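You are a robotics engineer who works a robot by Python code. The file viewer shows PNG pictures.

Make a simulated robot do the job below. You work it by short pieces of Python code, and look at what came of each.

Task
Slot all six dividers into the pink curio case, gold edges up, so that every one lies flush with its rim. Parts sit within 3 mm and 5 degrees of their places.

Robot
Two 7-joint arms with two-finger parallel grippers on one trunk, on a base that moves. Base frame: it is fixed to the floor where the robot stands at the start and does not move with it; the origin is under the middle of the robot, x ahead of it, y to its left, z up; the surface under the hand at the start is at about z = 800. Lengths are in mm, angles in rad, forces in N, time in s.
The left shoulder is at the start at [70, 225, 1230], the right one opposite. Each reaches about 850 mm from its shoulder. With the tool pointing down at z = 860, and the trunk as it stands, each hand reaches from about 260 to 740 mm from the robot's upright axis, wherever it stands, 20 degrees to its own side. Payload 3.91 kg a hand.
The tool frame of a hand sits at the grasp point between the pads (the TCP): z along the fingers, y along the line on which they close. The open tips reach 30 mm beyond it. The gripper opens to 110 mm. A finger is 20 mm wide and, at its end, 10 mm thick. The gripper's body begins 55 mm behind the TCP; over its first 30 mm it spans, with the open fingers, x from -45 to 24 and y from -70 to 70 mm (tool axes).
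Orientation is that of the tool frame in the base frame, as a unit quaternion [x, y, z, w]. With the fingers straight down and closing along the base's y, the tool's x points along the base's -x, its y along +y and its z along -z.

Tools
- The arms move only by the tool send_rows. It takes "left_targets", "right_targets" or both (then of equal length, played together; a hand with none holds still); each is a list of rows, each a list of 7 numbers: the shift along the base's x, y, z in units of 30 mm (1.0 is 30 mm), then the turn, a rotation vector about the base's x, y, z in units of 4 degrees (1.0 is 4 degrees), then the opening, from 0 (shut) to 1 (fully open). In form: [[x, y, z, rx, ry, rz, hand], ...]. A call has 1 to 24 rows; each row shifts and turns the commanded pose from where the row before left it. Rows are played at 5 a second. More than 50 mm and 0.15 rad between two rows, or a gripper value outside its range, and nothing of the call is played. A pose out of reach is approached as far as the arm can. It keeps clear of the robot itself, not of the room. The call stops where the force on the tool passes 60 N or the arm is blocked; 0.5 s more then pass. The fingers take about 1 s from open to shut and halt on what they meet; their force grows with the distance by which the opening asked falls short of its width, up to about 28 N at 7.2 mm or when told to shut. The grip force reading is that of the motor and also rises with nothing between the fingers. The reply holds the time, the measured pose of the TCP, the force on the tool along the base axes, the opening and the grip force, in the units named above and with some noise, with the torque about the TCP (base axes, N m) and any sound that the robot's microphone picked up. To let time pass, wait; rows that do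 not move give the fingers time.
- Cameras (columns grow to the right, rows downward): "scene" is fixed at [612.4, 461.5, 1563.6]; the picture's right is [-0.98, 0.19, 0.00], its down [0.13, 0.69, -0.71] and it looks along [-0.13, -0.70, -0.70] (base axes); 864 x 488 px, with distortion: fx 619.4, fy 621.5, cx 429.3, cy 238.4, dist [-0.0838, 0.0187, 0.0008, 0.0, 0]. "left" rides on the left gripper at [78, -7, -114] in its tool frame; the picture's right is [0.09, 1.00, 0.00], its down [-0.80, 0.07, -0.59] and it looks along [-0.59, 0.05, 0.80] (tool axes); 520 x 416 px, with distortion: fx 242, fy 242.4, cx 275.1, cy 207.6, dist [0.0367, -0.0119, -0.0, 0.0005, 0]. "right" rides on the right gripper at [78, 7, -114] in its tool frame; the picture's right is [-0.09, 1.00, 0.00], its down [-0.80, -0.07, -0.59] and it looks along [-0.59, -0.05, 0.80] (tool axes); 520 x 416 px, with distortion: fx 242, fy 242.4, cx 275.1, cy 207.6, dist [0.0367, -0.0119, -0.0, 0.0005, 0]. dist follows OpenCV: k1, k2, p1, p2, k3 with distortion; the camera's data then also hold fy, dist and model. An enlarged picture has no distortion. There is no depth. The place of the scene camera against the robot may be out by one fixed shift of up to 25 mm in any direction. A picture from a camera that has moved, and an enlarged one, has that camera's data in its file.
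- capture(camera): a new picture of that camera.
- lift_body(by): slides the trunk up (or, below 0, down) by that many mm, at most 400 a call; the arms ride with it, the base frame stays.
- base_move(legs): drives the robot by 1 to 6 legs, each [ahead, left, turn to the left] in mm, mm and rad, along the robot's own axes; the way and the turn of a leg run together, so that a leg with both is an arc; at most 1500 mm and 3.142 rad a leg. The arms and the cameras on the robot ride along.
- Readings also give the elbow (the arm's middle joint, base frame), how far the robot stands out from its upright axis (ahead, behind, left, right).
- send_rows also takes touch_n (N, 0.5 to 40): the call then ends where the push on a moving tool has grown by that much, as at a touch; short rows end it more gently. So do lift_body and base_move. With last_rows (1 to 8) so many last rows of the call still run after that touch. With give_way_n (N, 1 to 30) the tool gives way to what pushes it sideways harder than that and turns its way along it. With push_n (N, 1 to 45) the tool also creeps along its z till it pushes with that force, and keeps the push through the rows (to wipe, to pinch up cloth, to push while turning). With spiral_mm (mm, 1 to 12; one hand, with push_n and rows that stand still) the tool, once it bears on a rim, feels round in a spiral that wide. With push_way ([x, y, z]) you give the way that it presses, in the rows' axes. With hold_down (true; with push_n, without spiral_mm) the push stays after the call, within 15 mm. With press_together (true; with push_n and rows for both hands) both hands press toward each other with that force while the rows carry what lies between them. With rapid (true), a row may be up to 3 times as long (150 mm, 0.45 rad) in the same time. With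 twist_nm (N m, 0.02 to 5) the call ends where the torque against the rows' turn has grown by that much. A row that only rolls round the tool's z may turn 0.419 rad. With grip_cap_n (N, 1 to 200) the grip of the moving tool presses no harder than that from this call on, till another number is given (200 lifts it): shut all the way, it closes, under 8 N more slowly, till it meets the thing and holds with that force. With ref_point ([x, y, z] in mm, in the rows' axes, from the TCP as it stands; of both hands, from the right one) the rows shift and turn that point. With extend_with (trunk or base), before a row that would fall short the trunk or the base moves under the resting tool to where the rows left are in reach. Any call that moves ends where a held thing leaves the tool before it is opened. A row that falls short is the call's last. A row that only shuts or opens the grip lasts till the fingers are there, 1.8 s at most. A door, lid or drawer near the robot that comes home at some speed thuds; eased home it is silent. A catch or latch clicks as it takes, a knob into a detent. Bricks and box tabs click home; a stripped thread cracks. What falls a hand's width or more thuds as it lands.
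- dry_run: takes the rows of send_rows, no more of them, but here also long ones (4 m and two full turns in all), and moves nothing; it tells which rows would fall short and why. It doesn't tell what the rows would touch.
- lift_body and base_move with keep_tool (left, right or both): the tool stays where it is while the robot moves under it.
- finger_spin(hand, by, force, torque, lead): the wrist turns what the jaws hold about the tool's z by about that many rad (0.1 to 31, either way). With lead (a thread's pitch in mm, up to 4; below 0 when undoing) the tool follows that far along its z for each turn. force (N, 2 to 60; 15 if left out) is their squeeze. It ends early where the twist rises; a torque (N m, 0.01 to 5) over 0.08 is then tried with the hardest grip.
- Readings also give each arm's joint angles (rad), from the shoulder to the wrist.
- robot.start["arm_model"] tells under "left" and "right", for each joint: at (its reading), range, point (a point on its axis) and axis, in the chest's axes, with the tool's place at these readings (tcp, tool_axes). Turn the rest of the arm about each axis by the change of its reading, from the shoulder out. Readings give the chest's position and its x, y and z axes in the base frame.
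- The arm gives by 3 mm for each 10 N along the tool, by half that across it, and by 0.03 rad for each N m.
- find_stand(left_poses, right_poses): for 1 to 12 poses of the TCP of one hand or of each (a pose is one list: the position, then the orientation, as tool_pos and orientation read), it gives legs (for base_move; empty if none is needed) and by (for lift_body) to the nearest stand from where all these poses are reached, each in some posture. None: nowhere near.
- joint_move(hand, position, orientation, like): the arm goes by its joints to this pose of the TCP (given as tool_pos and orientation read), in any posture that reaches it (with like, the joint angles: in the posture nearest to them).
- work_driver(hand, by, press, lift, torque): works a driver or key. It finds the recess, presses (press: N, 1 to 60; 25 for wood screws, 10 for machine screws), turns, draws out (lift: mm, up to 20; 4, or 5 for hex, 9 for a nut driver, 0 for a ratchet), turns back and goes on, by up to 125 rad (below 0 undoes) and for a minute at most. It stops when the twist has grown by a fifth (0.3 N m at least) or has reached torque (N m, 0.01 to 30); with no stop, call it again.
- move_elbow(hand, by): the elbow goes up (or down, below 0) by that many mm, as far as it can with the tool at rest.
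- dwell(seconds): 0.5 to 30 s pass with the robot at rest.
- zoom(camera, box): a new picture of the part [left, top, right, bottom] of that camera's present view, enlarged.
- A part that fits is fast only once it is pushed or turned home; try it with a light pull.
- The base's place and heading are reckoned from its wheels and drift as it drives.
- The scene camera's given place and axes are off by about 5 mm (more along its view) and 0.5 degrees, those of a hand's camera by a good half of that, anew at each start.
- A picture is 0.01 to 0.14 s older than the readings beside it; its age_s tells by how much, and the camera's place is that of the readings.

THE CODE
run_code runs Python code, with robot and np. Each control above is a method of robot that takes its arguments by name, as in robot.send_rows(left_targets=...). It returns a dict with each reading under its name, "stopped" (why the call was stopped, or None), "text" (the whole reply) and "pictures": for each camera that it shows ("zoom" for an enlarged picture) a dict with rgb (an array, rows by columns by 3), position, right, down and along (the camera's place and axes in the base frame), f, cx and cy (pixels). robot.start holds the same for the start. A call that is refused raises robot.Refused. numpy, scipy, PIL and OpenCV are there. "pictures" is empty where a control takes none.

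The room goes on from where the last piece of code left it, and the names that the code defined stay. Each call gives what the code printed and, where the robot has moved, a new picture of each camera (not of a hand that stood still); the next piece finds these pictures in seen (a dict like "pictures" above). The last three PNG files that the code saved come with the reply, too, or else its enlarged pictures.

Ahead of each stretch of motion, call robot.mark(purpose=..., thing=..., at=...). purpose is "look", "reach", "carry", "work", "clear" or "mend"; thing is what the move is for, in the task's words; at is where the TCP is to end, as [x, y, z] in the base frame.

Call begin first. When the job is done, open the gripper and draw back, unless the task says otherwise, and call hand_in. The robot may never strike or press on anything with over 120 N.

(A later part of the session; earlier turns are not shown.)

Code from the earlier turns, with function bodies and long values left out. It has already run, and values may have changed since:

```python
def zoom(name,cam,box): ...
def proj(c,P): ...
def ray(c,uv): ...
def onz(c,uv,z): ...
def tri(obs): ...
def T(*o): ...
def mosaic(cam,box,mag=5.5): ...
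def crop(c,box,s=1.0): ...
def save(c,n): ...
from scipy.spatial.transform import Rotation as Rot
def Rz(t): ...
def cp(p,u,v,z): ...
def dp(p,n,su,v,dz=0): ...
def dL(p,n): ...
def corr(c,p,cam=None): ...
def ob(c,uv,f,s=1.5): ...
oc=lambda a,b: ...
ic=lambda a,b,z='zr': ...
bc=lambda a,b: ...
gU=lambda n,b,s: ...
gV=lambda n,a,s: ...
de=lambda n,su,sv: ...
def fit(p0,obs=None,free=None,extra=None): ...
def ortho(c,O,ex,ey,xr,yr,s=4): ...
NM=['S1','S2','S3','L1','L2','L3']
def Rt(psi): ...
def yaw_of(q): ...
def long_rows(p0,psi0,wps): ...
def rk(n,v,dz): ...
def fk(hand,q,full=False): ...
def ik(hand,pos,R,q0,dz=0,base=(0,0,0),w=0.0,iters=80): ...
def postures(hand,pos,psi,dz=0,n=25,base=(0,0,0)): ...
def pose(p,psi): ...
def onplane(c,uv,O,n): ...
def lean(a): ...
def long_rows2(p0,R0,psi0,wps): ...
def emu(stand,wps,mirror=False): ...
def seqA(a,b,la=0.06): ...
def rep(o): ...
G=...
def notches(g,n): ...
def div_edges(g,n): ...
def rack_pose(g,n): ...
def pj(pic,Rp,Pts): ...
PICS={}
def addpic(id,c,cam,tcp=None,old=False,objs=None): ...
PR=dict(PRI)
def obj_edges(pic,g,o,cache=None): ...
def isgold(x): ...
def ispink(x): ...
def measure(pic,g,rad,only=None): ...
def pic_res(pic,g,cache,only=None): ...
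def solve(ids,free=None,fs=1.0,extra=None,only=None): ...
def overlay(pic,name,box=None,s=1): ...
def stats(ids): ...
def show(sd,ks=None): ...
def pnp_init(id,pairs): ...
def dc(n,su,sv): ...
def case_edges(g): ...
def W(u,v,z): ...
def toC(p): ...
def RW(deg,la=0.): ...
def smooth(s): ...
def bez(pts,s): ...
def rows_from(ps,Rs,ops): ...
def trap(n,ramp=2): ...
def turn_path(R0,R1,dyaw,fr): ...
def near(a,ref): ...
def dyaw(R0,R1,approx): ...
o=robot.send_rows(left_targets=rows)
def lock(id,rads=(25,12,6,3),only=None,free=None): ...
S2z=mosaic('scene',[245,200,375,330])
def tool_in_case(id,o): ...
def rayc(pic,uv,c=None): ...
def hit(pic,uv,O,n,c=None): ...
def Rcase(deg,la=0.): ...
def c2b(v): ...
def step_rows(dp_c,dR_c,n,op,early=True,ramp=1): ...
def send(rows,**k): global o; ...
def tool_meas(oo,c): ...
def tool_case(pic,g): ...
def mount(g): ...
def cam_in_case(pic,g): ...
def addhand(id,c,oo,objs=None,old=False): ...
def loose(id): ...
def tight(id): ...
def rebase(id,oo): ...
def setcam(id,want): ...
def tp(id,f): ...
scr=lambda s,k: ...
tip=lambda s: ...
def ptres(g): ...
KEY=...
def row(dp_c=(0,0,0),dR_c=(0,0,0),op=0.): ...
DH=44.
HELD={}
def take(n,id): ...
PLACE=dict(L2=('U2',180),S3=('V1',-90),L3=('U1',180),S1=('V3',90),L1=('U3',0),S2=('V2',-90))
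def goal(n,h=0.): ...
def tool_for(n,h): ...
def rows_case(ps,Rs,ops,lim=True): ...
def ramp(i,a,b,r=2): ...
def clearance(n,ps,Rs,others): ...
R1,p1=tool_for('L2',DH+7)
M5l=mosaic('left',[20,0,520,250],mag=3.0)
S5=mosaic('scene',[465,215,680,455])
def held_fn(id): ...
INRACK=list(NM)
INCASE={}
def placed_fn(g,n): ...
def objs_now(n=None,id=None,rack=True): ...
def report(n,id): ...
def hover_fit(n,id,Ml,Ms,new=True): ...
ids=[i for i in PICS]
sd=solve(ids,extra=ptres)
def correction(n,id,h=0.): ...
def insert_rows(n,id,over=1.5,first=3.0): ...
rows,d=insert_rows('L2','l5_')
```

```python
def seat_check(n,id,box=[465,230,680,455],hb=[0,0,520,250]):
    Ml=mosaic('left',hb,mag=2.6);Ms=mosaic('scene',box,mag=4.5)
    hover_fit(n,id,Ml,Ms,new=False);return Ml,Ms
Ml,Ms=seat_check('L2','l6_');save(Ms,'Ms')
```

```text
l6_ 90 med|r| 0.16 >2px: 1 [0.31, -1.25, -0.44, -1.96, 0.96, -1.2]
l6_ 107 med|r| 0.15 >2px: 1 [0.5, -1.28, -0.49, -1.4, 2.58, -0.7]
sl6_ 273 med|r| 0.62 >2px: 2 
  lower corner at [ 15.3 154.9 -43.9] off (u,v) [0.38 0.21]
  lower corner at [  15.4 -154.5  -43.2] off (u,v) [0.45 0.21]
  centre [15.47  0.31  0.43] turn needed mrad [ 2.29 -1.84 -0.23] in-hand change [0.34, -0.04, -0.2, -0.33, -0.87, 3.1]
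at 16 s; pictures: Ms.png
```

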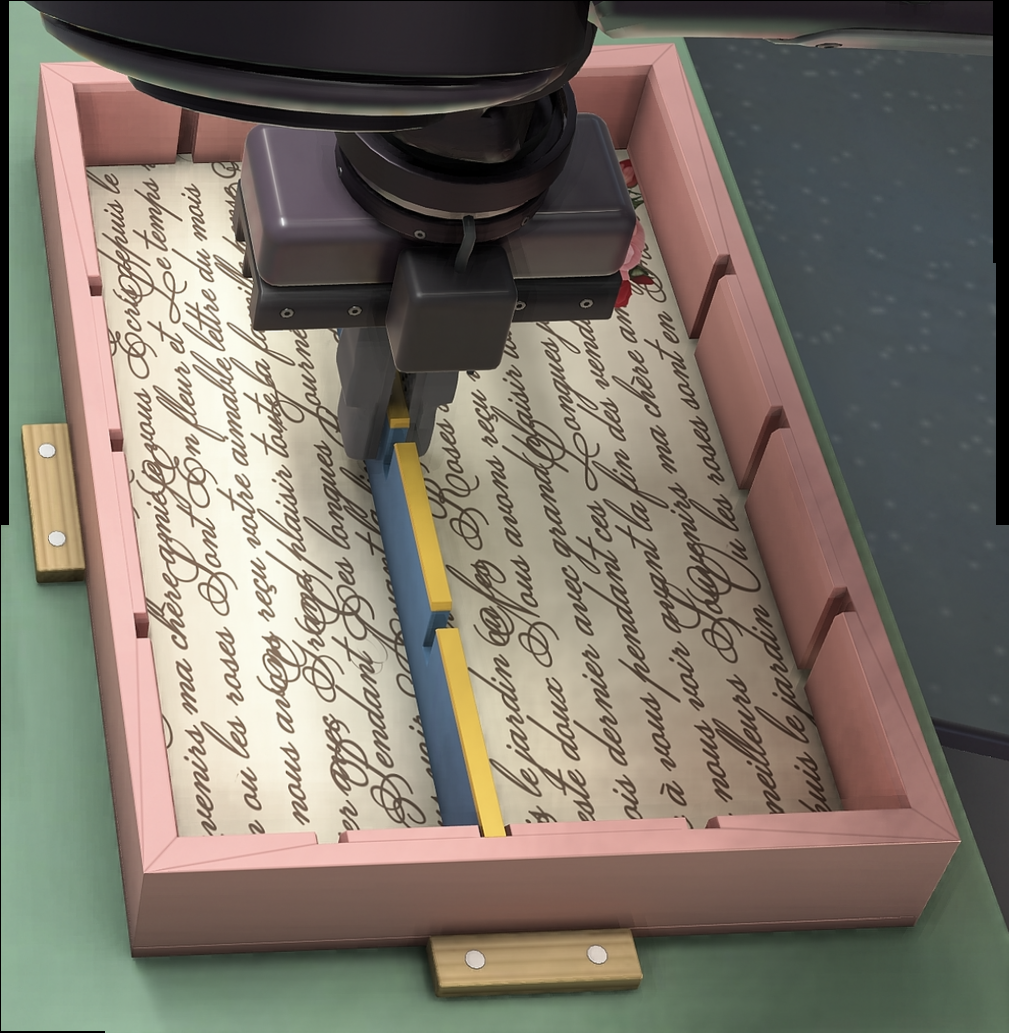

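```python
_oe=obj_edges
def case_off(g,key):
    if key is None: return np.eye(3),np.zeros(3)
    return Rz(g[key+'a']/1000),np.array([g[key+'u'],g[key+'v'],0])
def obj_edges(pic,g,o_,cache=None):
    E=_oe(pic,g,o_,cache)
    if pic.get('cs') and (o_=='case' or pic['objs'][o_] is placed_fn):
        R,t=case_off(g,pic['cs']);return E[0]@R.T+t,E[1]@R.T+t,E[2]@R.T,E[3]
    return E
CS=None
def new_cs(key):
    global CS
    for s in 'uva': G[key+s]=G[CS+s] if CS else 0.;PR[key+s]=(G[key+s],1.5 if s!='a' else 6)
    CS=key;return [key+s for s in 'uva']
def goalw(n,h=0.):
    R,t=case_off(G,CS);Rg,pg=goal(n,h);return R@Rg,R@pg+t
def report(n,id):
    R,p=held_fn(id)(G,n);Rg,pg=goalw(n);L=(G['Ls'] if n[0]=='S' else G['Ll'])/2
    for s in(-1,1):
        loc=np.array([0,s*L,-DH]);a=p+R@loc;b=pg+Rg@loc;print('  lower corner at',a.round(1),'off (u,v)',(a-b)[:2].round(2))
    dR=Rot.from_matrix(Rg@R.T).as_rotvec();print('  centre',p,'turn needed mrad',dR*1000,'in-hand change',[round(G[n+'h%d'%k],2) for k in range(6)],'case',[round(G[CS+s],2) for s in 'uva'])
def tool_for(n,h):
    Rd,pd=goalw(n,h);Rr,pr=HELD[n];R=Rd@Rr.T;return R,pd-R@pr
def correction(n,id,h=0.):
    Rt_,pt=tool_case(PICS[id],G);R,p=held_fn(id)(G,n);Rg,pg=goalw(n,h);dR=Rg@R.T
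    return pg+dR@(pt-p)-pt,Rot.from_matrix(dR).as_rotvec()
def case_fit(id):
    """case offset and placed dividers from a scene picture"""
    ks=new_cs('c'+id);PICS[id]['cs']=CS
    for rad in(6,3): measure(PICS[id],G,rad,['case']);solve([id],free=ks,only=['case'],fs=max(1,rad/3))
    if INCASE:
        for rad in(6,3): measure(PICS[id],G,rad,list(INCASE));solve([id],free=[k+'p%d'%j for k in INCASE for j in range(6)],only=list(INCASE),fs=max(1,rad/3))
        for k in INCASE: print('  placed',k,[round(G[k+'p%d'%j],2) for j in range(6)])
def hover_fit(n,id,Ml,Ms,new=True):
    if new:
        for k in range(6): G[n+'h%d'%k]=0.;PR[n+'h%d'%k]=(0,[0.5,0.3,0.5,5,4,2][k])
        if n in INRACK: INRACK.remove(n)
    addhand(id,Ml,o,objs_now(n,id));addpic('s'+id,Ms,'scene',objs=objs_now(n,id,False));case_fit('s'+id);PICS[id]['cs']=CS
    loose(id);lock(id,rads=(12,6,3),only=['case']+INRACK+list(INCASE))
    fr=[id+str(k) for k in range(6)]+[n+'h%d'%k for k in range(6)]
    for rad in(8,4,3):
        measure(PICS[id],G,rad);measure(PICS['s'+id],G,rad);solve([id,'s'+id],free=fr,fs=max(1,rad/3))
    stats([id,'s'+id]);tight(id);report(n,id)
def placed(n):
    INCASE[n]=1
    sg=[0.5,0.5,0.5,3,3,3];sg[4 if PLACE[n][0][0]=='U' else 3]=5
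    for k in range(6):G[n+'p%d'%k]=0.;PR[n+'p%d'%k]=(0,sg[k])
hover_fit('L2','l6_',Ml,Ms,new=False)
def go_next(id,n2,v,deg,turn,N,op=0.24,top=None,lean_=0.,du=0.):
    R0,p0=tool_case(PICS[id],G);R0=Rot.from_matrix(R0);R1=Rcase(deg,lean_)
    p1=np.array([G[n2+'u']+du,v,G[n2+'z']+4]);top=top or max(p1[2]+42,55)
    ps=[];fr=[]
    for i in range(N+1):
        h=ramp(i,2,N-3,2);z=p0[2]+(min(top,52)-p0[2])*ramp(i,0,3,1)+(top-min(top,52))*ramp(i,2,max(5,N//2),1)+(p1[2]-top)*ramp(i,N-5,N,1)
        ps.append(np.r_[p0[:2]*(1-h)+p1[:2]*h,z]);fr.append(ramp(i,2,N-3,2))
    Rs=turn_path(R0,R1,dyaw(R0,R1,turn),fr)
    rows=[row(op=op)]+rows_case(ps,Rs,[op]*(N+1),False)
    print(np.array([np.r_[p[0],p[1],p[2]-30,f] for p,f in zip(ps,fr)]).T.round(1));print(np.abs(np.array(rows)).max(0),robot.dry_run(left_targets=rows)['text'])
    return rows,p1
rows,p1=go_next('l6_','S3',-10,-90,180,23)
```

```text
l6_ 90 med|r| 0.16 >2px: 1 [0.54, -1.33, -0.44, -1.94, 0.92, -1.09]
l6_ 108 med|r| 0.16 >2px: 1 [0.61, -1.34, -0.46, -1.75, 1.55, -0.91]
sl6_ 271 med|r| 0.08 >2px: 2 
  lower corner at [ 15.4 154.8 -44. ] off (u,v) [0.16 0.21]
  lower corner at [  15.6 -154.5  -43.2] off (u,v) [0.4  0.21]
  centre [15.53  0.28  0.43] turn needed mrad [ 2.5  -0.82 -0.77] in-hand change [0.32, 0.03, -0.17, -0.38, -0.86, 2.23] case [0.24, -0.05, 0.11]
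[[ 15.4  15.4  15.4  20.7  31.3  47.1  63.   78.8  94.7 110.5 126.4 142.2 158.1 173.9 189.8 205.6 221.5 237.3 253.2 263.7 269.  269.  269.  269. ]
 [ -8.9  -8.9  -8.9  -8.9  -8.9  -9.   -9.1  -9.2  -9.2  -9.3  -9.4  -9.4  -9.5  -9.6  -9.6  -9.7  -9.8  -9.9  -9.9 -10.  -10.  -10.  -10.  -10. ]
 [-26.6 -14.5   9.8  23.1  25.4  27.7  30.   32.3  34.6  36.9  39.2  40.3  40.3  40.3  40.3  40.3  40.3  40.3  40.3  35.1  24.6  14.1   3.6  -1.7]
 [  0.    0.    0.    0.    0.1   0.1   0.2   0.2   0.3   0.4   0.4   0.5   0.6   0.6   0.7   0.8   0.8   0.9   0.9   1.    1.    1.    1.    1. ]]
[0.52 0.08 0.81 0.   0.01 2.81 0.24] every row is in reach
at 16 s; pictures: scene
```

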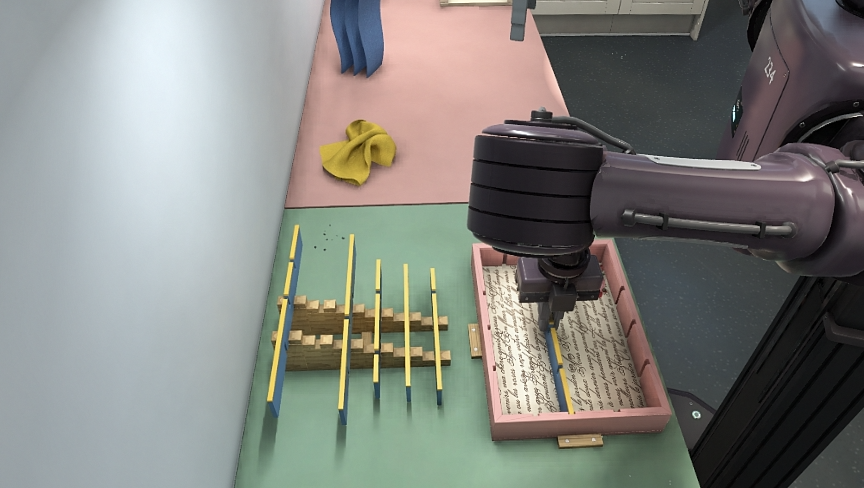

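```python
def go_next(id,n2,v,deg,turn,N,op=0.24,top=None,lean_=0.,du=0.):
    R0,p0=tool_case(PICS[id],G);R0=Rot.from_matrix(R0);R1=Rcase(deg,lean_)
    p1=np.array([G[n2+'u']+du,v,G[n2+'z']+4]);top=top or max(p1[2]+44,55)
    ps=[];fr=[]
    for i in range(N+1):
        h=ramp(i,2,N-4,2);z=p0[2]+(min(top,52)-p0[2])*ramp(i,0,3,1)+(top-min(top,52))*ramp(i,2,max(5,N//2),1)+(p1[2]-top)*ramp(i,N-5,N,1)
        ps.append(np.r_[p0[:2]*(1-h)+p1[:2]*h,z]);fr.append(ramp(i,2,N-3,2))
    Rs=turn_path(R0,R1,dyaw(R0,R1,turn),fr)
    rows=rows_case(ps,Rs,[op]*(N+1),False)
    print(np.array([np.r_[p[0],p[1],p[2]-30,f] for p,f in zip(ps,fr)]).T.round(1));print(np.abs(np.array(rows)).max(0),robot.dry_run(left_targets=rows)['text'])
    return rows,p1
def fast(rows):
    a=np.array(rows);return bool(np.linalg.norm(a[:,3:6],axis=1).max()*np.radians(4)>0.1495 or np.linalg.norm(a[:,:3],axis=1).max()*30>49.5)
def send_auto(rows): return send(rows,rapid=True) if fast(rows) else send(rows)
def straddle_fit(id,n):
    Ml=mosaic('left',[0,0,470,245],mag=2.8);addhand(id,Ml,o,objs_now());PICS[id]['cs']=CS;loose(id);lock(id,rads=(16,8,4,3),only=INRACK);tight(id)
    R,p=tool_case(PICS[id],G);print('tool',p,'divider u,z',G[n+'u'],G[n+'z'],'rot',[(Rot.from_matrix(R)*Rcase(d).inv()).as_rotvec()*1000 for d in(-90,90) if abs((Rot.from_matrix(R)*Rcase(d).inv()).magnitude())<1],'reading',toC(o['left_tool_pos']))
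    overlay(PICS[id],'ov');return R,p
rows,p1=go_next('l6_','S3',-10,-90,180,24)
robot.mark(purpose='clear',thing='long divider with three top notches',at=o['left_tool_pos'])
send([row(op=0.24)]);placed('L2')
robot.mark(purpose='reach',thing='short divider with two top notches',at=W(*p1).round(1).tolist())
send_auto(rows);R,p=straddle_fit('l7_','S3')
```

```text
[[ 15.4  15.4  15.4  20.7  31.3  47.1  63.   78.8  94.7 110.5 126.4 142.2 158.1 173.9 189.8 205.6 221.5 237.3 253.2 263.7 269.  269.  269.  269.  269. ]
 [ -8.9  -8.9  -8.9  -8.9  -8.9  -9.   -9.1  -9.2  -9.2  -9.3  -9.4  -9.4  -9.5  -9.6  -9.6  -9.7  -9.8  -9.9  -9.9 -10.  -10.  -10.  -10.  -10.  -10. ]
 [-26.6 -14.5   9.8  23.1  25.4  27.6  29.9  32.2  34.4  36.7  38.9  41.2  42.3  42.3  42.3  42.3  42.3  42.3  42.3  42.3  36.8  25.8  14.8   3.8  -1.7]
 [  0.    0.    0.    0.    0.1   0.1   0.2   0.2   0.3   0.4   0.4   0.5   0.5   0.6   0.6   0.7   0.8   0.8   0.9   0.9   1.    1.    1.    1.    1. ]]
[0.52 0.08 0.81 0.   0.   2.65 0.24] every row is in reach
t 17.1 stopped None | pos [324.5, -59.1, 852.8] yaw 81.56 z-axis(mrad) [3.  2.6] F [0.1, -0.9, -0.2] M [0.03, -0.02, -0.01] open 26.7 grip 0.2 
  q [1.784, 0.407, -2.229, 2.18, -0.986, -0.152, -1.159]
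t 22.3 stopped None | pos [576.0, -98.1, 878.4] yaw -98.76 z-axis(mrad) [-6.9  2. ] F [-0.3, 0.5, 0.6] M [-0.02, -0.01, 0.03] open 26.7 grip 0.1 
  q [1.648, 0.468, -1.991, 1.319, -1.215, 0.162, 1.176]
l7_ 80 med|r| 0.07 >2px: 0 [0.18, 0.59, 0.15, 1.86, 0.18, 0.59]
tool [269.99  -8.63  29.55] divider u,z 269.022563549589 24.322641910793113 rot [array([ 3.72,  7.05, -4.82])] reading [269.95  -9.46  29.28]
at 22 s; pictures: scene, left, ov.png
```

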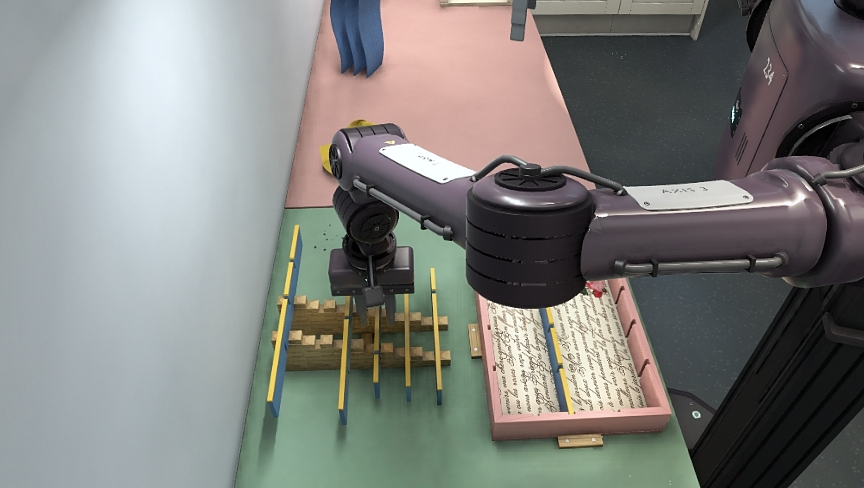

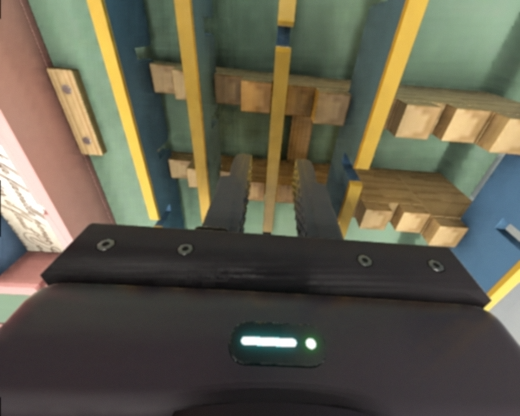

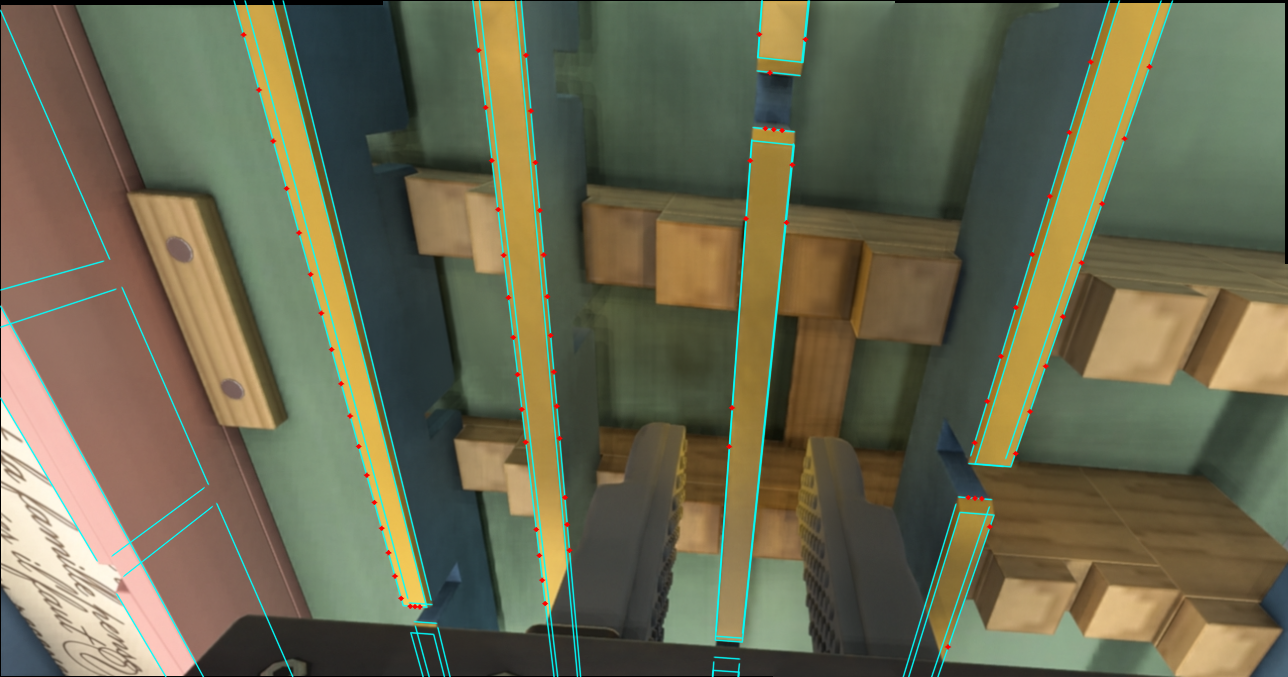

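```python
def close_on(n,id,id2,R,p,deg,lean_=0.,du=0.):
    dR=(Rcase(deg,lean_)*Rot.from_matrix(R).inv()).as_rotvec();d=np.array([G[n+'u']+du-p[0],0,G[n+'z']+3.5-p[2]])
    robot.mark(purpose='reach',thing=NAME[n],at=W(*(p+d)).round(1).tolist())
    send([row(d,dR,0.17),row(op=0)])
    Ml=mosaic('left',[0,0,470,245],mag=2.8);addhand(id2,Ml,o,{k:v for k,v in objs_now().items() if k!=n});PICS[id2]['cs']=CS;loose(id2)
    lock(id2,rads=(12,6,3),only=[k for k in INRACK if k!=n]+(['case']+list(INCASE) if len(INRACK)<4 else []));tight(id2)
    R,p=tool_case(PICS[id2],G);print('tool',p,(Rot.from_matrix(R)*Rcase(deg,lean_).inv()).as_rotvec()*1000)
    PICS[id2]['objs'][n]=rack_pose;overlay(PICS[id2],'ov');del PICS[id2]['objs'][n]
    take(n,id2)
NAME=dict(L2='long divider with three top notches',S3='short divider with two top notches',L3='long divider with two top notches',S1='short divider with one top notch',L1='long divider with one top notch',S2='short divider with no top notch')
close_on('S3','l7_','l8_',R,p,-90)
Sk=zoom('slot','scene',[280,290,340,360]);save(Sk,'slot')
```

```text
t 23.1 stopped None | pos [574.3, -97.3, 877.7] yaw -98.28 z-axis(mrad) [-0.6 -8.5] F [-1.0, 0.1, 0.7] M [0.0, 0.03, -0.01] open 5.5 grip 27.7 
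  q [1.642, 0.48, -1.986, 1.335, -1.203, 0.148, 1.19]
l8_ 83 med|r| 0.07 >2px: 0 [0.61, 0.16, -0.59, 1.75, 0.2, -0.6]
tool [268.84  -8.59  27.74] [-5.85 -0.7   3.44]
in hand [8.59 0.21 3.37] [-2.21 -2.22  0.01]
at 23 s; pictures: scene, left, ov.png, slot.png
```

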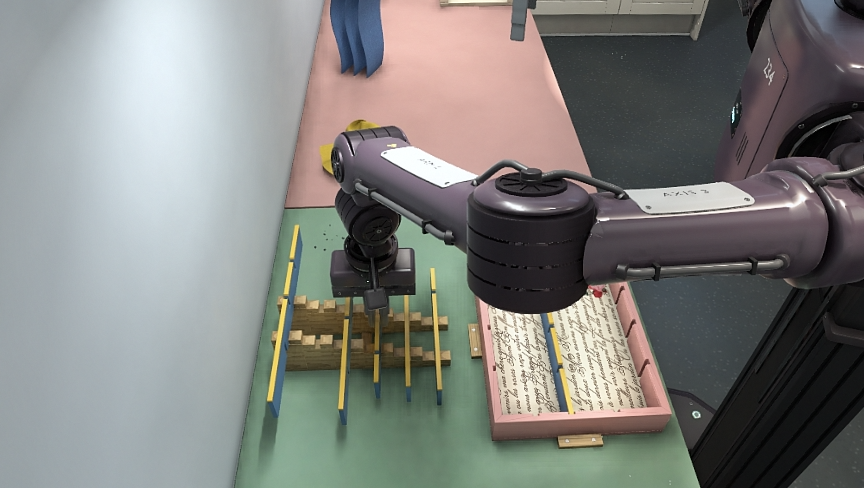

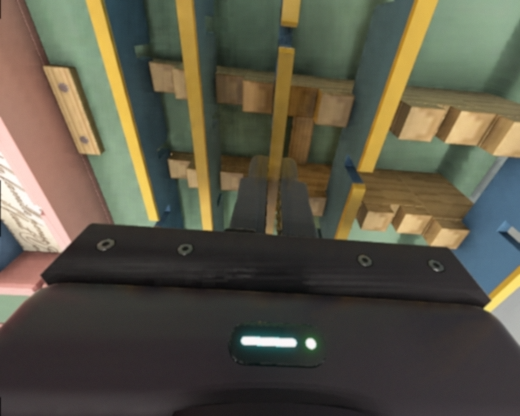

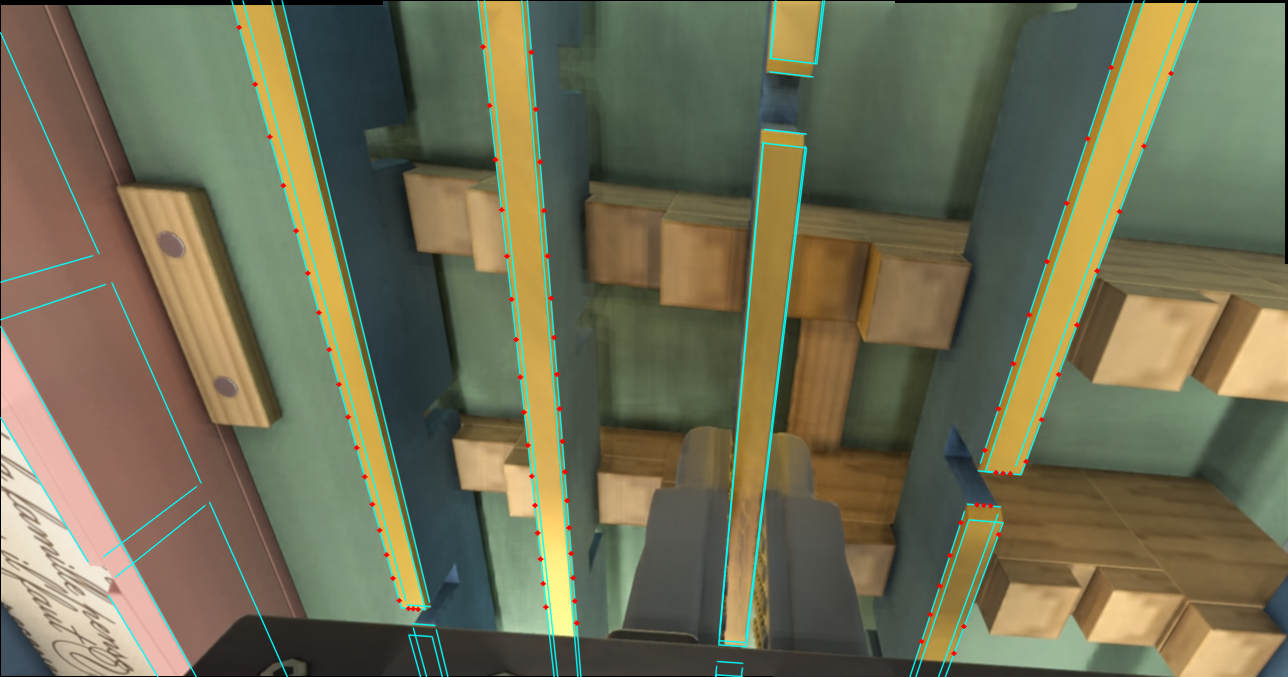

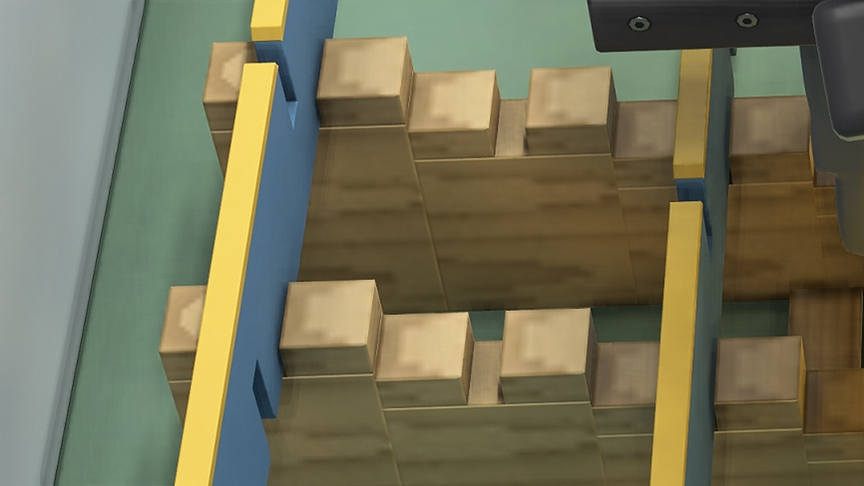

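```python
def carry_rows(n,id,turn,N,lift,hover=7.,start=2,lean_lift=None):
    R0,p0=tool_case(PICS[id],G);R1,p1=tool_for(n,DH+hover);up=-R0[:,2] if lean_lift else np.array([0,0,1.])
    R0=Rot.from_matrix(R0);R1=Rot.from_matrix(R1);top=max(p0[2]+lift,p1[2]+8);ps=[];fr=[]
    for i in range(N+1):
        h=ramp(i,start,N-2,3 if N>14 else 2);l=(top-p0[2])*ramp(i,0,5,1);z=p0[2]+l+(p1[2]-top)*ramp(i,max(5,N-max(6,N//2)),N,2)
        ps.append(np.r_[(p0[:2]+up[:2]*l)*(1-h)+p1[:2]*h,z]);fr.append(ramp(i,start+2 if turn else start,N-1,2))
    Rs=turn_path(R0,R1,dyaw(R0,R1,turn),fr);clearance(n,ps,Rs,[k for k in INRACK if k!=n])
    rows=rows_case(ps,Rs,[0]*(N+1),False);print(np.abs(np.array(rows)).max(0),fast(rows),robot.dry_run(left_targets=rows)['text'])
    return rows,p1
rows,p1=carry_rows('S3','l8_',-90,18,62)
```

```text
clear [(999, 269), (999, 269), (16, 267), (31, 259), (24, 246), (29, 233), (29, 220), (29, 211), (41, 202), (40, 191), (36, 179), (32, 165), (27, 150), (22, 134), (17, 122), (12, 113), (8, 109), (6, 109)]
[0.85 0.01 0.52 0.   0.   2.05 0.  ] False every row is in reach
at 23 s; pictures: scene
```

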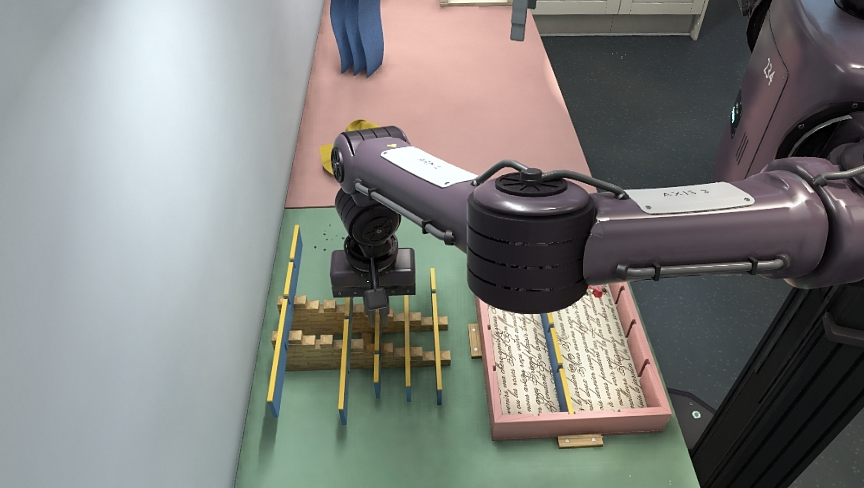

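```python
def hover_look(n,id,new=True):
    Ml=mosaic('left',[0,0,520,250],mag=2.8);Ms=mosaic('scene',[465,215,680,455],mag=4.5)
    hover_fit(n,id,Ml,Ms,new);overlay(PICS[id],'ov1');overlay(PICS['s'+id],'ov2')
robot.mark(purpose='carry',thing=NAME['S3'],at=W(*p1).round(1).tolist())
send_auto(rows);print(toC(o['left_tool_pos']),p1);hover_look('S3','l9_')
```

```text
t 27.2 stopped None | pos [294.6, -102.2, 903.4] yaw 171.74 z-axis(mrad) [-8.3 -3.4] F [-0.9, -0.1, 0.2] M [-0.02, 0.02, -0.01] open 5.5 grip 27.9 
  q [1.784, 0.318, -1.991, 2.183, -1.162, -0.03, 0.567]
[ -7.73 -55.27  54.28] [ -8.32 -54.91  54.42]
  placed L2 [0.29, 0.03, -0.1, -0.43, 0.25, 0.07]
l9_ 203 med|r| 0.16 >2px: 1 [0.67, 0.12, -0.38, 0.71, -0.45, -1.99]
l9_ 221 med|r| 0.16 >2px: 2 [0.66, 0.13, -0.38, 0.64, -0.56, -1.97]
sl9_ 355 med|r| 0.09 >2px: 1 
  lower corner at [-108.7  -55.3    6.3] off (u,v) [ 0.79 -0.16]
  lower corner at [110.7 -55.    6. ] off (u,v) [0.79 0.04]
  centre [  1.1  -55.02  50.17] turn needed mrad [ 2.63 -1.6  -0.91] in-hand change [-0.09, -0.33, 0.1, 0.17, -1.52, -1.46] case [0.24, -0.04, 0.13]
at 27 s; pictures: scene, left, ov1.png, ov2.png
```

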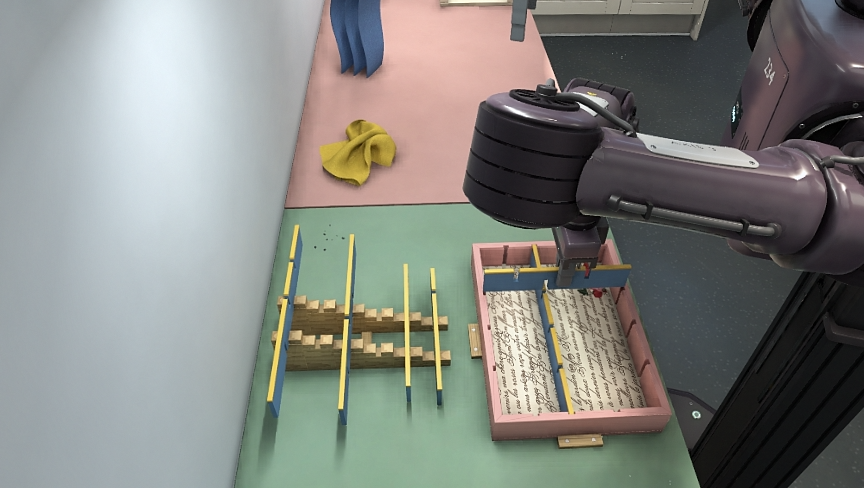

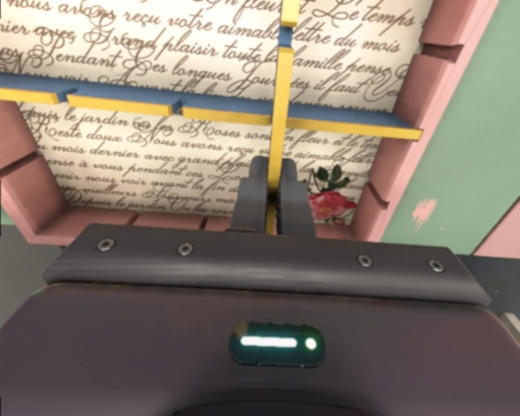

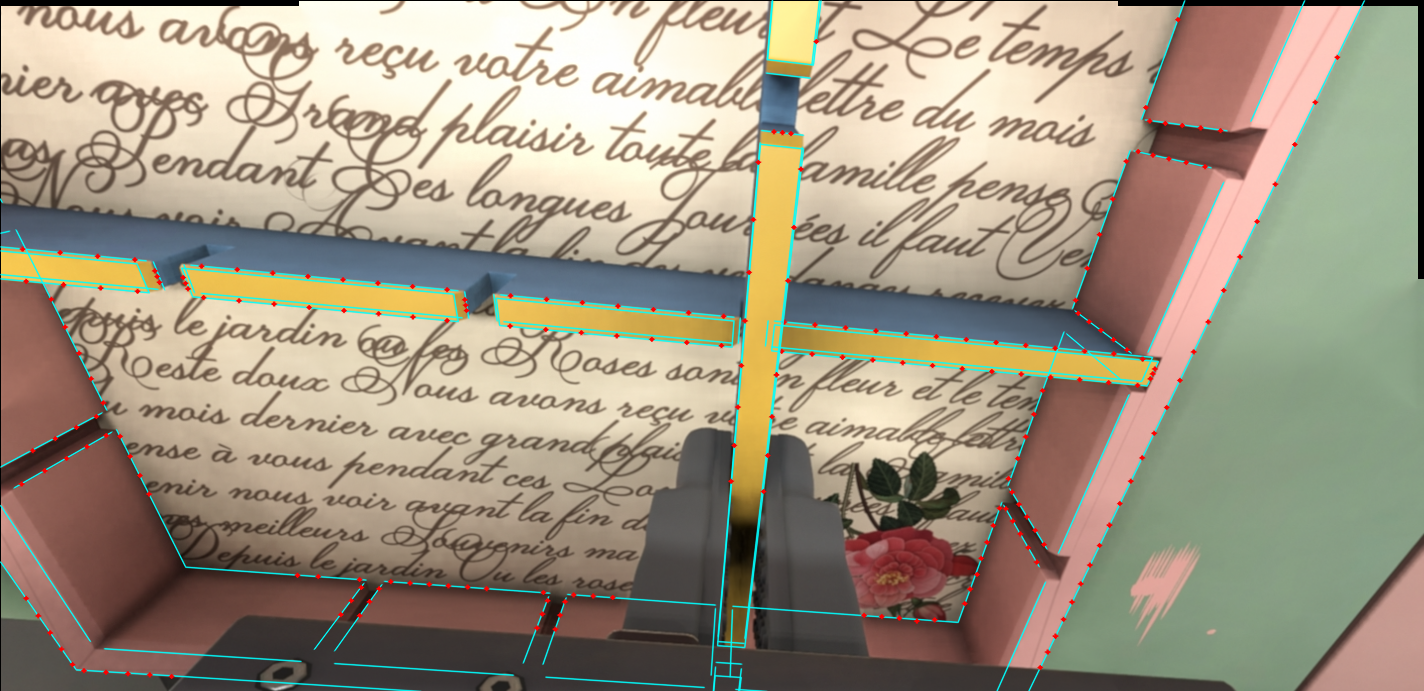

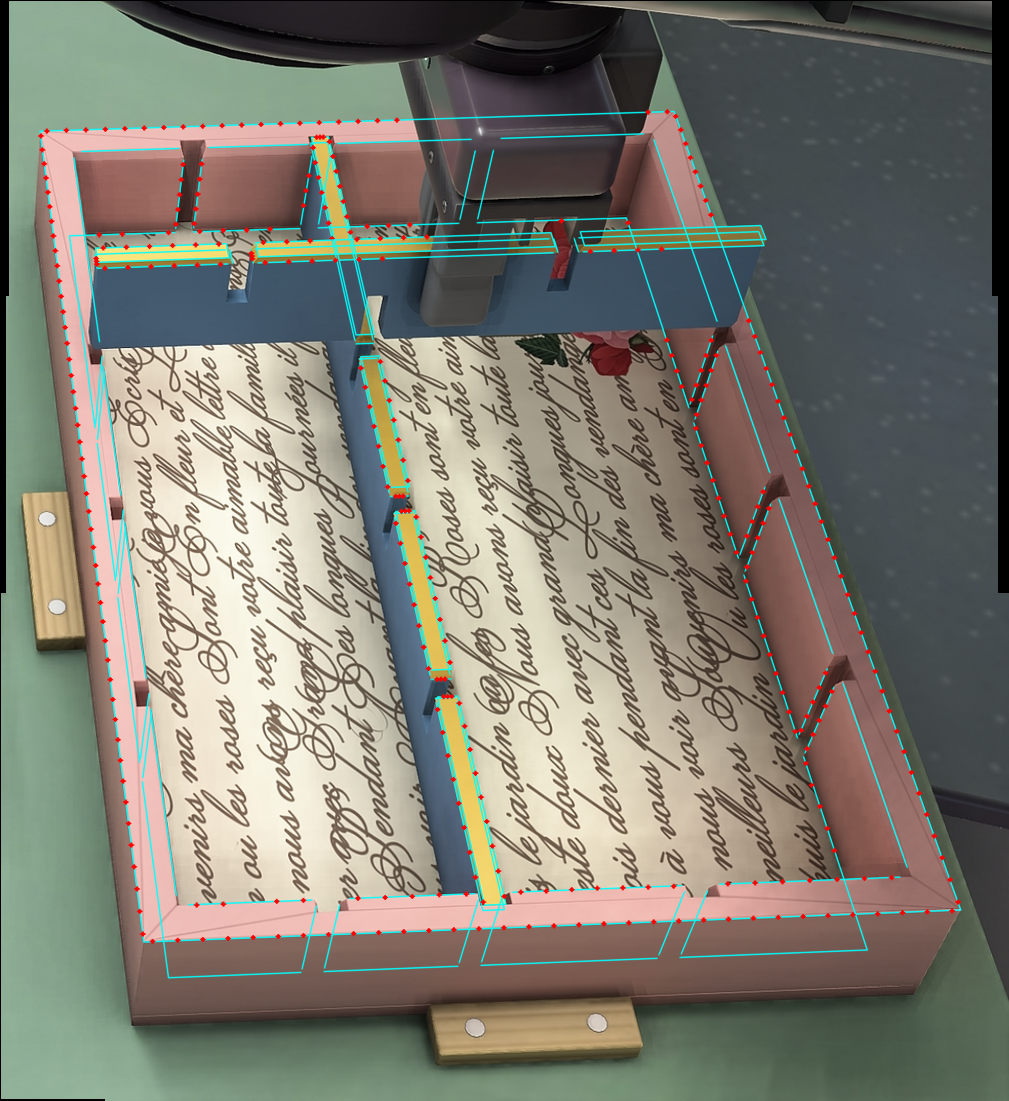

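```python
def insert_rows(n,id,over=1.5,first=3.0,kr=0.6):
    d,r=correction(n,id);print('shift',d,'turn',r*1000)
    rows=[row((d[0],d[1],-first),r*kr)];rest=d[2]+first-over;k=int(np.ceil(-rest/5))
    return rows+[row((0,0,rest/k))]*k,d
def insert(n,id,id2,touch=6):
    rows,d=insert_rows(n,id)
    robot.mark(purpose='carry',thing=NAME[n],at=(np.array(o['left_tool_pos'])+c2b(d)).round(1).tolist())
    z0=o['left_tool_pos'][2];send(rows,touch_n=touch);print('went down',z0-o['left_tool_pos'][2],'of',-d[2])
    if z0-o['left_tool_pos'][2]>-d[2]-4:
        Ml=mosaic('left',[0,0,520,250],mag=2.6);Ms=mosaic('scene',[465,230,680,455],mag=4.5);hover_fit(n,id2,Ml,Ms,new=False);save(Ms,'Ms');save(Ml,'Ml')
insert('S3','l9_','l10_')
```

```text
shift [ -0.86  -0.06 -50.18] turn [ 2.63 -1.6  -0.91]
t 30.2 stopped stopped in row 11 (left hand): the force on the tool changed by as much as was asked; the commanded pose now lies on the row's line, as far along as the tool got | pos [293.8, -101.2, 852.0] yaw 171.74 z-axis(mrad) [-8.3 -3.4] F [1.3, -1.0, 2.1] M [0.01, -0.02, -0.03] open 5.5 grip 27.8 
  q [1.674, 0.279, -2.077, 2.101, -1.098, -0.147, 0.511]
went down 51.39999999999998 of 50.18467334045478
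  placed L2 [-0.04, 0.05, -0.07, -0.16, 0.36, -1.47]
l10_ 116 med|r| 0.13 >2px: 3 [0.32, -0.37, 0.66, -0.64, 0.69, -0.43]
l10_ 137 med|r| 0.14 >2px: 3 [0.32, -0.38, 0.67, -0.52, 0.61, -0.47]
sl10_ 330 med|r| 0.09 >2px: 3 
  lower corner at [-109.9  -55.3  -43.8] off (u,v) [-0.49 -0.22]
  lower corner at [109.5 -54.9 -43.8] off (u,v) [-0.49  0.11]
  centre [ -0.22 -54.95   0.22] turn needed mrad [ 3.98 -0.19 -1.5 ] in-hand change [-0.08, -0.35, -0.07, 0.12, 0.74, -1.16] case [0.24, -0.03, 0.24]
at 30 s; pictures: scene, left, Ms.png, Ml.png
```

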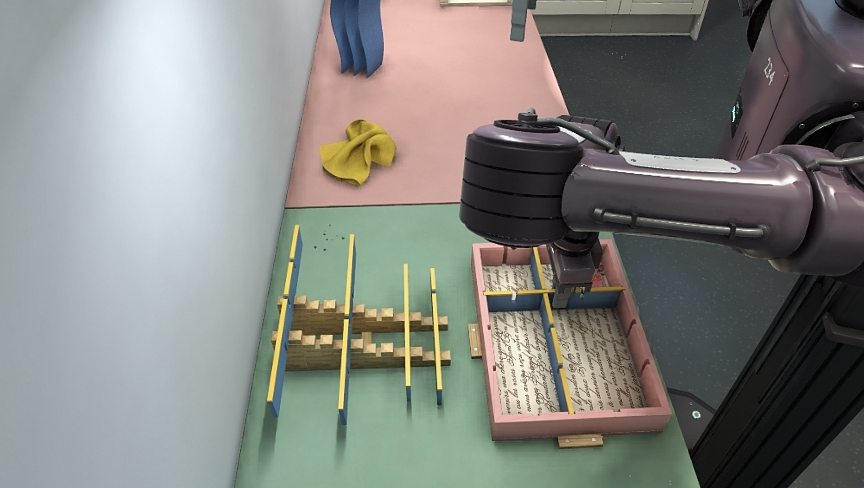

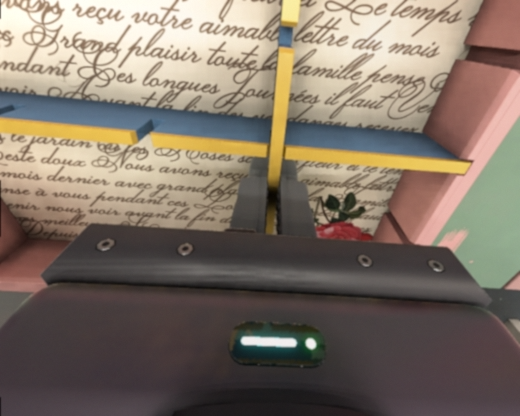

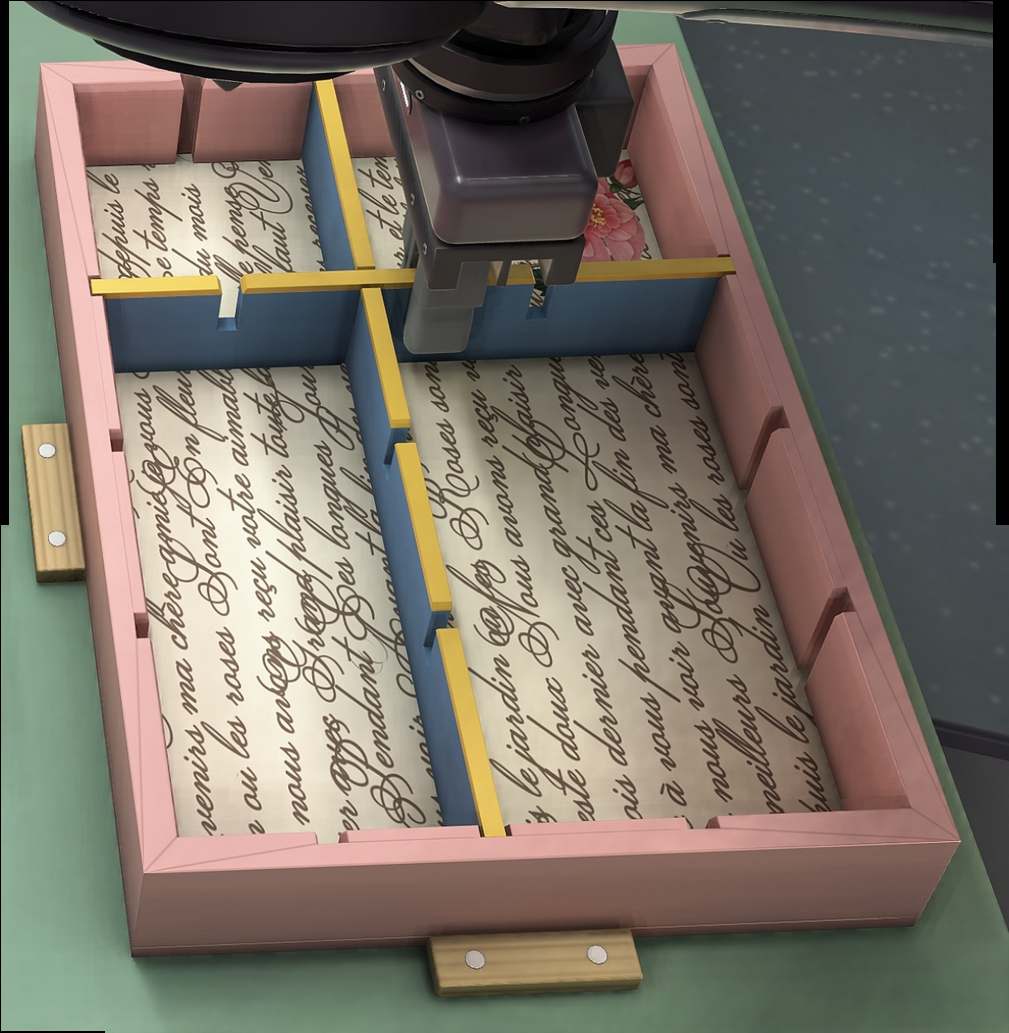

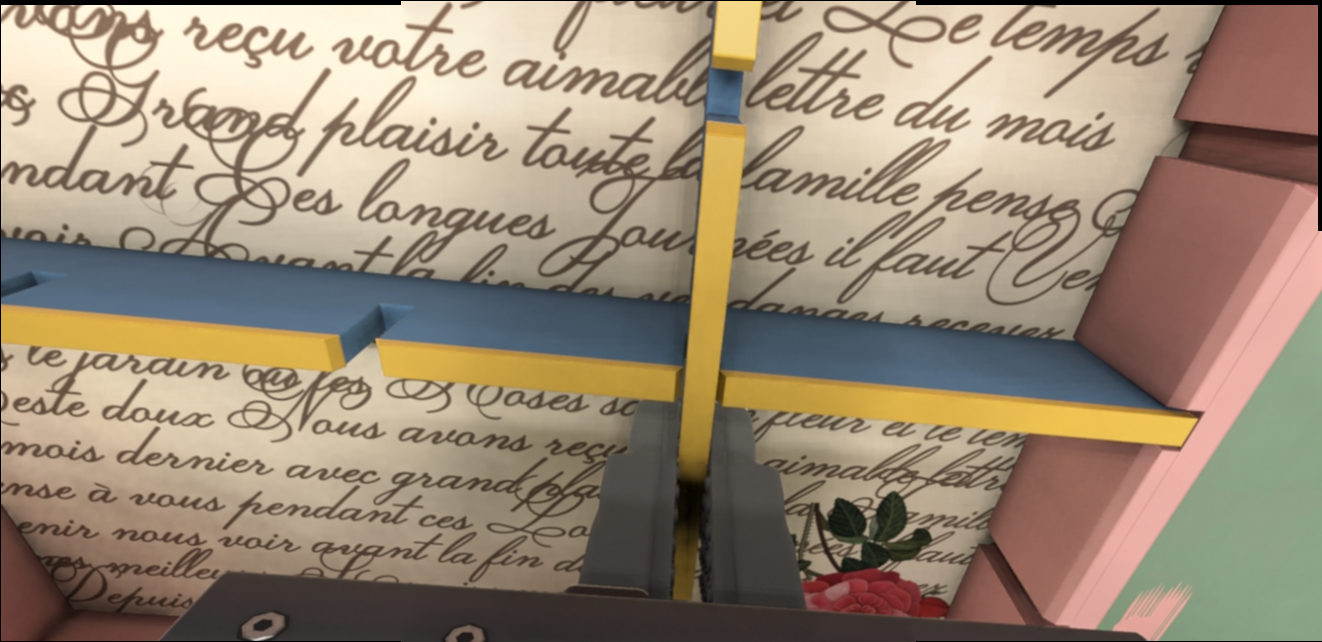

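```python
def joints_case(oo,q=None):
    q=oo['left_joint angles'] if q is None else q
    p,R,pts,axs=fk('left',q,True);CA=np.array(oo['chest axes']);ch=np.array(oo['chest position'])
    return np.array([toC(ch+CA.T@x) for x in list(pts)+[p]]),np.array([Rz(G['TH']/1000).T@CA.T@a for a in axs])
oo=PICS['l4_']['o'];J,Ax=joints_case(oo);print(J[3:],'\n',Ax[4:6])
LA=0.06;pg=np.array([G['L3u']-47*LA,8,G['L3z']+4])
for dz,du in((0,0),(44,-2.6)):
    q,e,m,el=ik('left',W(*(pg+[du,0,dz])),RW(-90,LA).as_matrix(),oo['left_joint angles'],base=(3,0,-0.466),w=0.15);J,Ax=joints_case(oo,q);print(q,e,'\n',J[3:],'\n',Ax[4:6])
print('table edge',[hit(PICS['s1'],uv,[0,0,-50],[0,0,1.],S2z) for uv in[(158,380),(95,715)]])
print('wall band',[hit(PICS['s1'],uv,[0,0,-50],[0,0,1.],Sk) for uv in[(148,2),(136,2),(55,480),(42,480)]])
```

```text
[[122.45 172.24 412.62]
 [320.34  -7.1  311.11]
 [349.76  10.68 244.4 ]
 [349.78  10.49 189.4 ]
 [349.88   9.94  54.4 ]] 
 [[-0.76 -0.47 -0.46]
 [-0.52  0.85 -0.  ]]
[ 1.63  0.16 -2.26  0.59 -1.16  0.54  0.86] 9.848850827577473e-16 
 [[117.95 130.44 388.86]
 [349.55 -19.69 315.04]
 [382.51   5.6  252.55]
 [385.52   5.72 197.63]
 [392.99   5.91  62.83]] 
 [[-0.62 -0.56 -0.55]
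 [-0.65  0.76 -0.03]]
[ 1.74  0.19 -2.27  0.69 -1.2   0.57  0.89] 9.53365159069232e-16 
 [[117.52 140.5  420.92]
 [345.09 -20.26 357.73]
 [380.1    5.51 296.56]
 [383.11   5.63 241.64]
 [390.58   5.83 106.84]] 
 [[-0.62 -0.53 -0.58]
 [-0.63  0.78 -0.03]]
table edge [array([ 454.  , -166.27,  -50.  ]), array([453.93, -38.52, -50.  ])]
wall band [array([ 453.48, -117.96,  -50.  ]), array([ 456.32, -118.08,  -50.  ]), array([454.11,  16.86, -50.  ]), array([456.9 ,  16.74, -50.  ])]
at 30 s; pictures: none, as the robot has not moved
```

```python
R0,p0=tool_case(PICS['l10_'],G);R0=Rot.from_matrix(R0);R1=Rcase(-90,LA);p1=pg.copy();N=21;top=p1[2]+46
ps=[];fr=[]
for i in range(N+1):
    h=ramp(i,2,N-4,3);dn=ramp(i,N-5,N,1)
    z=p0[2]+(52-p0[2])*ramp(i,0,3,1)+(top-52)*ramp(i,2,12,1)+(p1[2]-top)*dn
    ps.append(np.r_[p0[:2]*(1-h)+(p1[:2]-[46*LA*(1-dn),0])*h,z]);fr.append(ramp(i,2,15,1))
Rs=turn_path(R0,R1,dyaw(R0,R1,90),fr);rows=rows_case(ps,Rs,[0.24]*(N+1),False)
print(np.array([np.r_[p[0],p[1],p[2]-30,f] for p,f in zip(ps,fr)]).T.round(1));t_=robot.dry_run(left_targets=rows)['text'];print(np.abs(np.array(rows)).max(0),fast(rows),t_)
print('z axis',Rs[-1].as_matrix()[:,2])
assert t_.startswith('every')
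robot.mark(purpose='clear',thing=NAME['S3'],at=o['left_tool_pos'])
send([row(op=0.24)]);placed('S3')
robot.mark(purpose='reach',thing=NAME['L3'],at=W(*p1).round(1).tolist())
send_auto(rows)
def straddle_fit(id,n):
    Ml=mosaic('left',[0,0,470,245],mag=2.8);addhand(id,Ml,o,objs_now());PICS[id]['cs']=CS;loose(id);lock(id,rads=(16,8,4,3),only=INRACK+(['case']+list(INCASE) if len(INRACK)<4 else []));tight(id)
    R,p=tool_case(PICS[id],G);print('tool',p,'divider u,z',G[n+'u'],G[n+'z'],'rot',[(Rot.from_matrix(R)*Rcase(d).inv()).as_rotvec()*1000 for d in(-90,90) if abs((Rot.from_matrix(R)*Rcase(d).inv()).magnitude())<1],'reading',toC(o['left_tool_pos']))
    overlay(PICS[id],'ov');return R,p
R,p=straddle_fit('l11_','L3');save(mosaic('scene',[200,180,340,340],mag=4),'sw')
```

```text
[[ -8.7  -8.7  -8.7  -0.4  16.2  41.1  74.2 107.4 140.6 173.8 207.  240.1 273.3 306.5 339.7 364.6 381.1 389.8 390.5 391.2 391.9 392.2]
 [-55.1 -55.1 -55.1 -53.8 -51.2 -47.2 -42.  -36.7 -31.4 -26.2 -20.9 -15.7 -10.4  -5.1   0.1   4.1   6.7   8.    8.    8.    8.    8. ]
 [-26.4 -14.3   9.9  25.2  31.7  38.2  44.6  51.1  57.5  64.   70.5  76.9  80.2  80.2  80.2  80.2  80.2  74.4  62.9  51.4  39.9  34.2]
 [  0.    0.    0.    0.    0.1   0.2   0.3   0.4   0.5   0.5   0.6   0.7   0.8   0.9   1.    1.    1.    1.    1.    1.    1.    1. ]]
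[1.12 0.01 0.81 0.1  0.07 1.87 0.24] False every row is in reach
z axis [ 0.06  0.   -1.  ]
t 31.0 stopped None | pos [291.4, -101.7, 852.1] yaw 171.74 z-axis(mrad) [-8.1 -1.4] F [-0.2, 0.1, -0.4] M [-0.01, -0.01, -0.01] open 26.4 grip 0.0 
  q [1.672, 0.278, -2.079, 2.1, -1.098, -0.147, 0.511]
t 36.4 stopped None | pos [697.7, -98.7, 913.4] yaw -98.43 z-axis(mrad) [56.6 -1.3] F [-0.5, -0.3, -0.1] M [-0.02, 0.01, -0.01] open 26.4 grip 0.0 
  q [1.639, 0.199, -2.159, 0.634, -1.218, 0.449, 0.834]
l11_ 61 med|r| 0.08 >2px: 0 [1.77, -0.16, -0.59, -0.18, -1.46, 0.58]
tool [391.93   7.84  63.34] divider u,z 395.0152191637653 60.17239766630527 rot [array([  7.34, -57.99,   2.46])] reading [390.39   8.01  64.28]
at 36 s; pictures: scene, left, ov.png, sw.png
```

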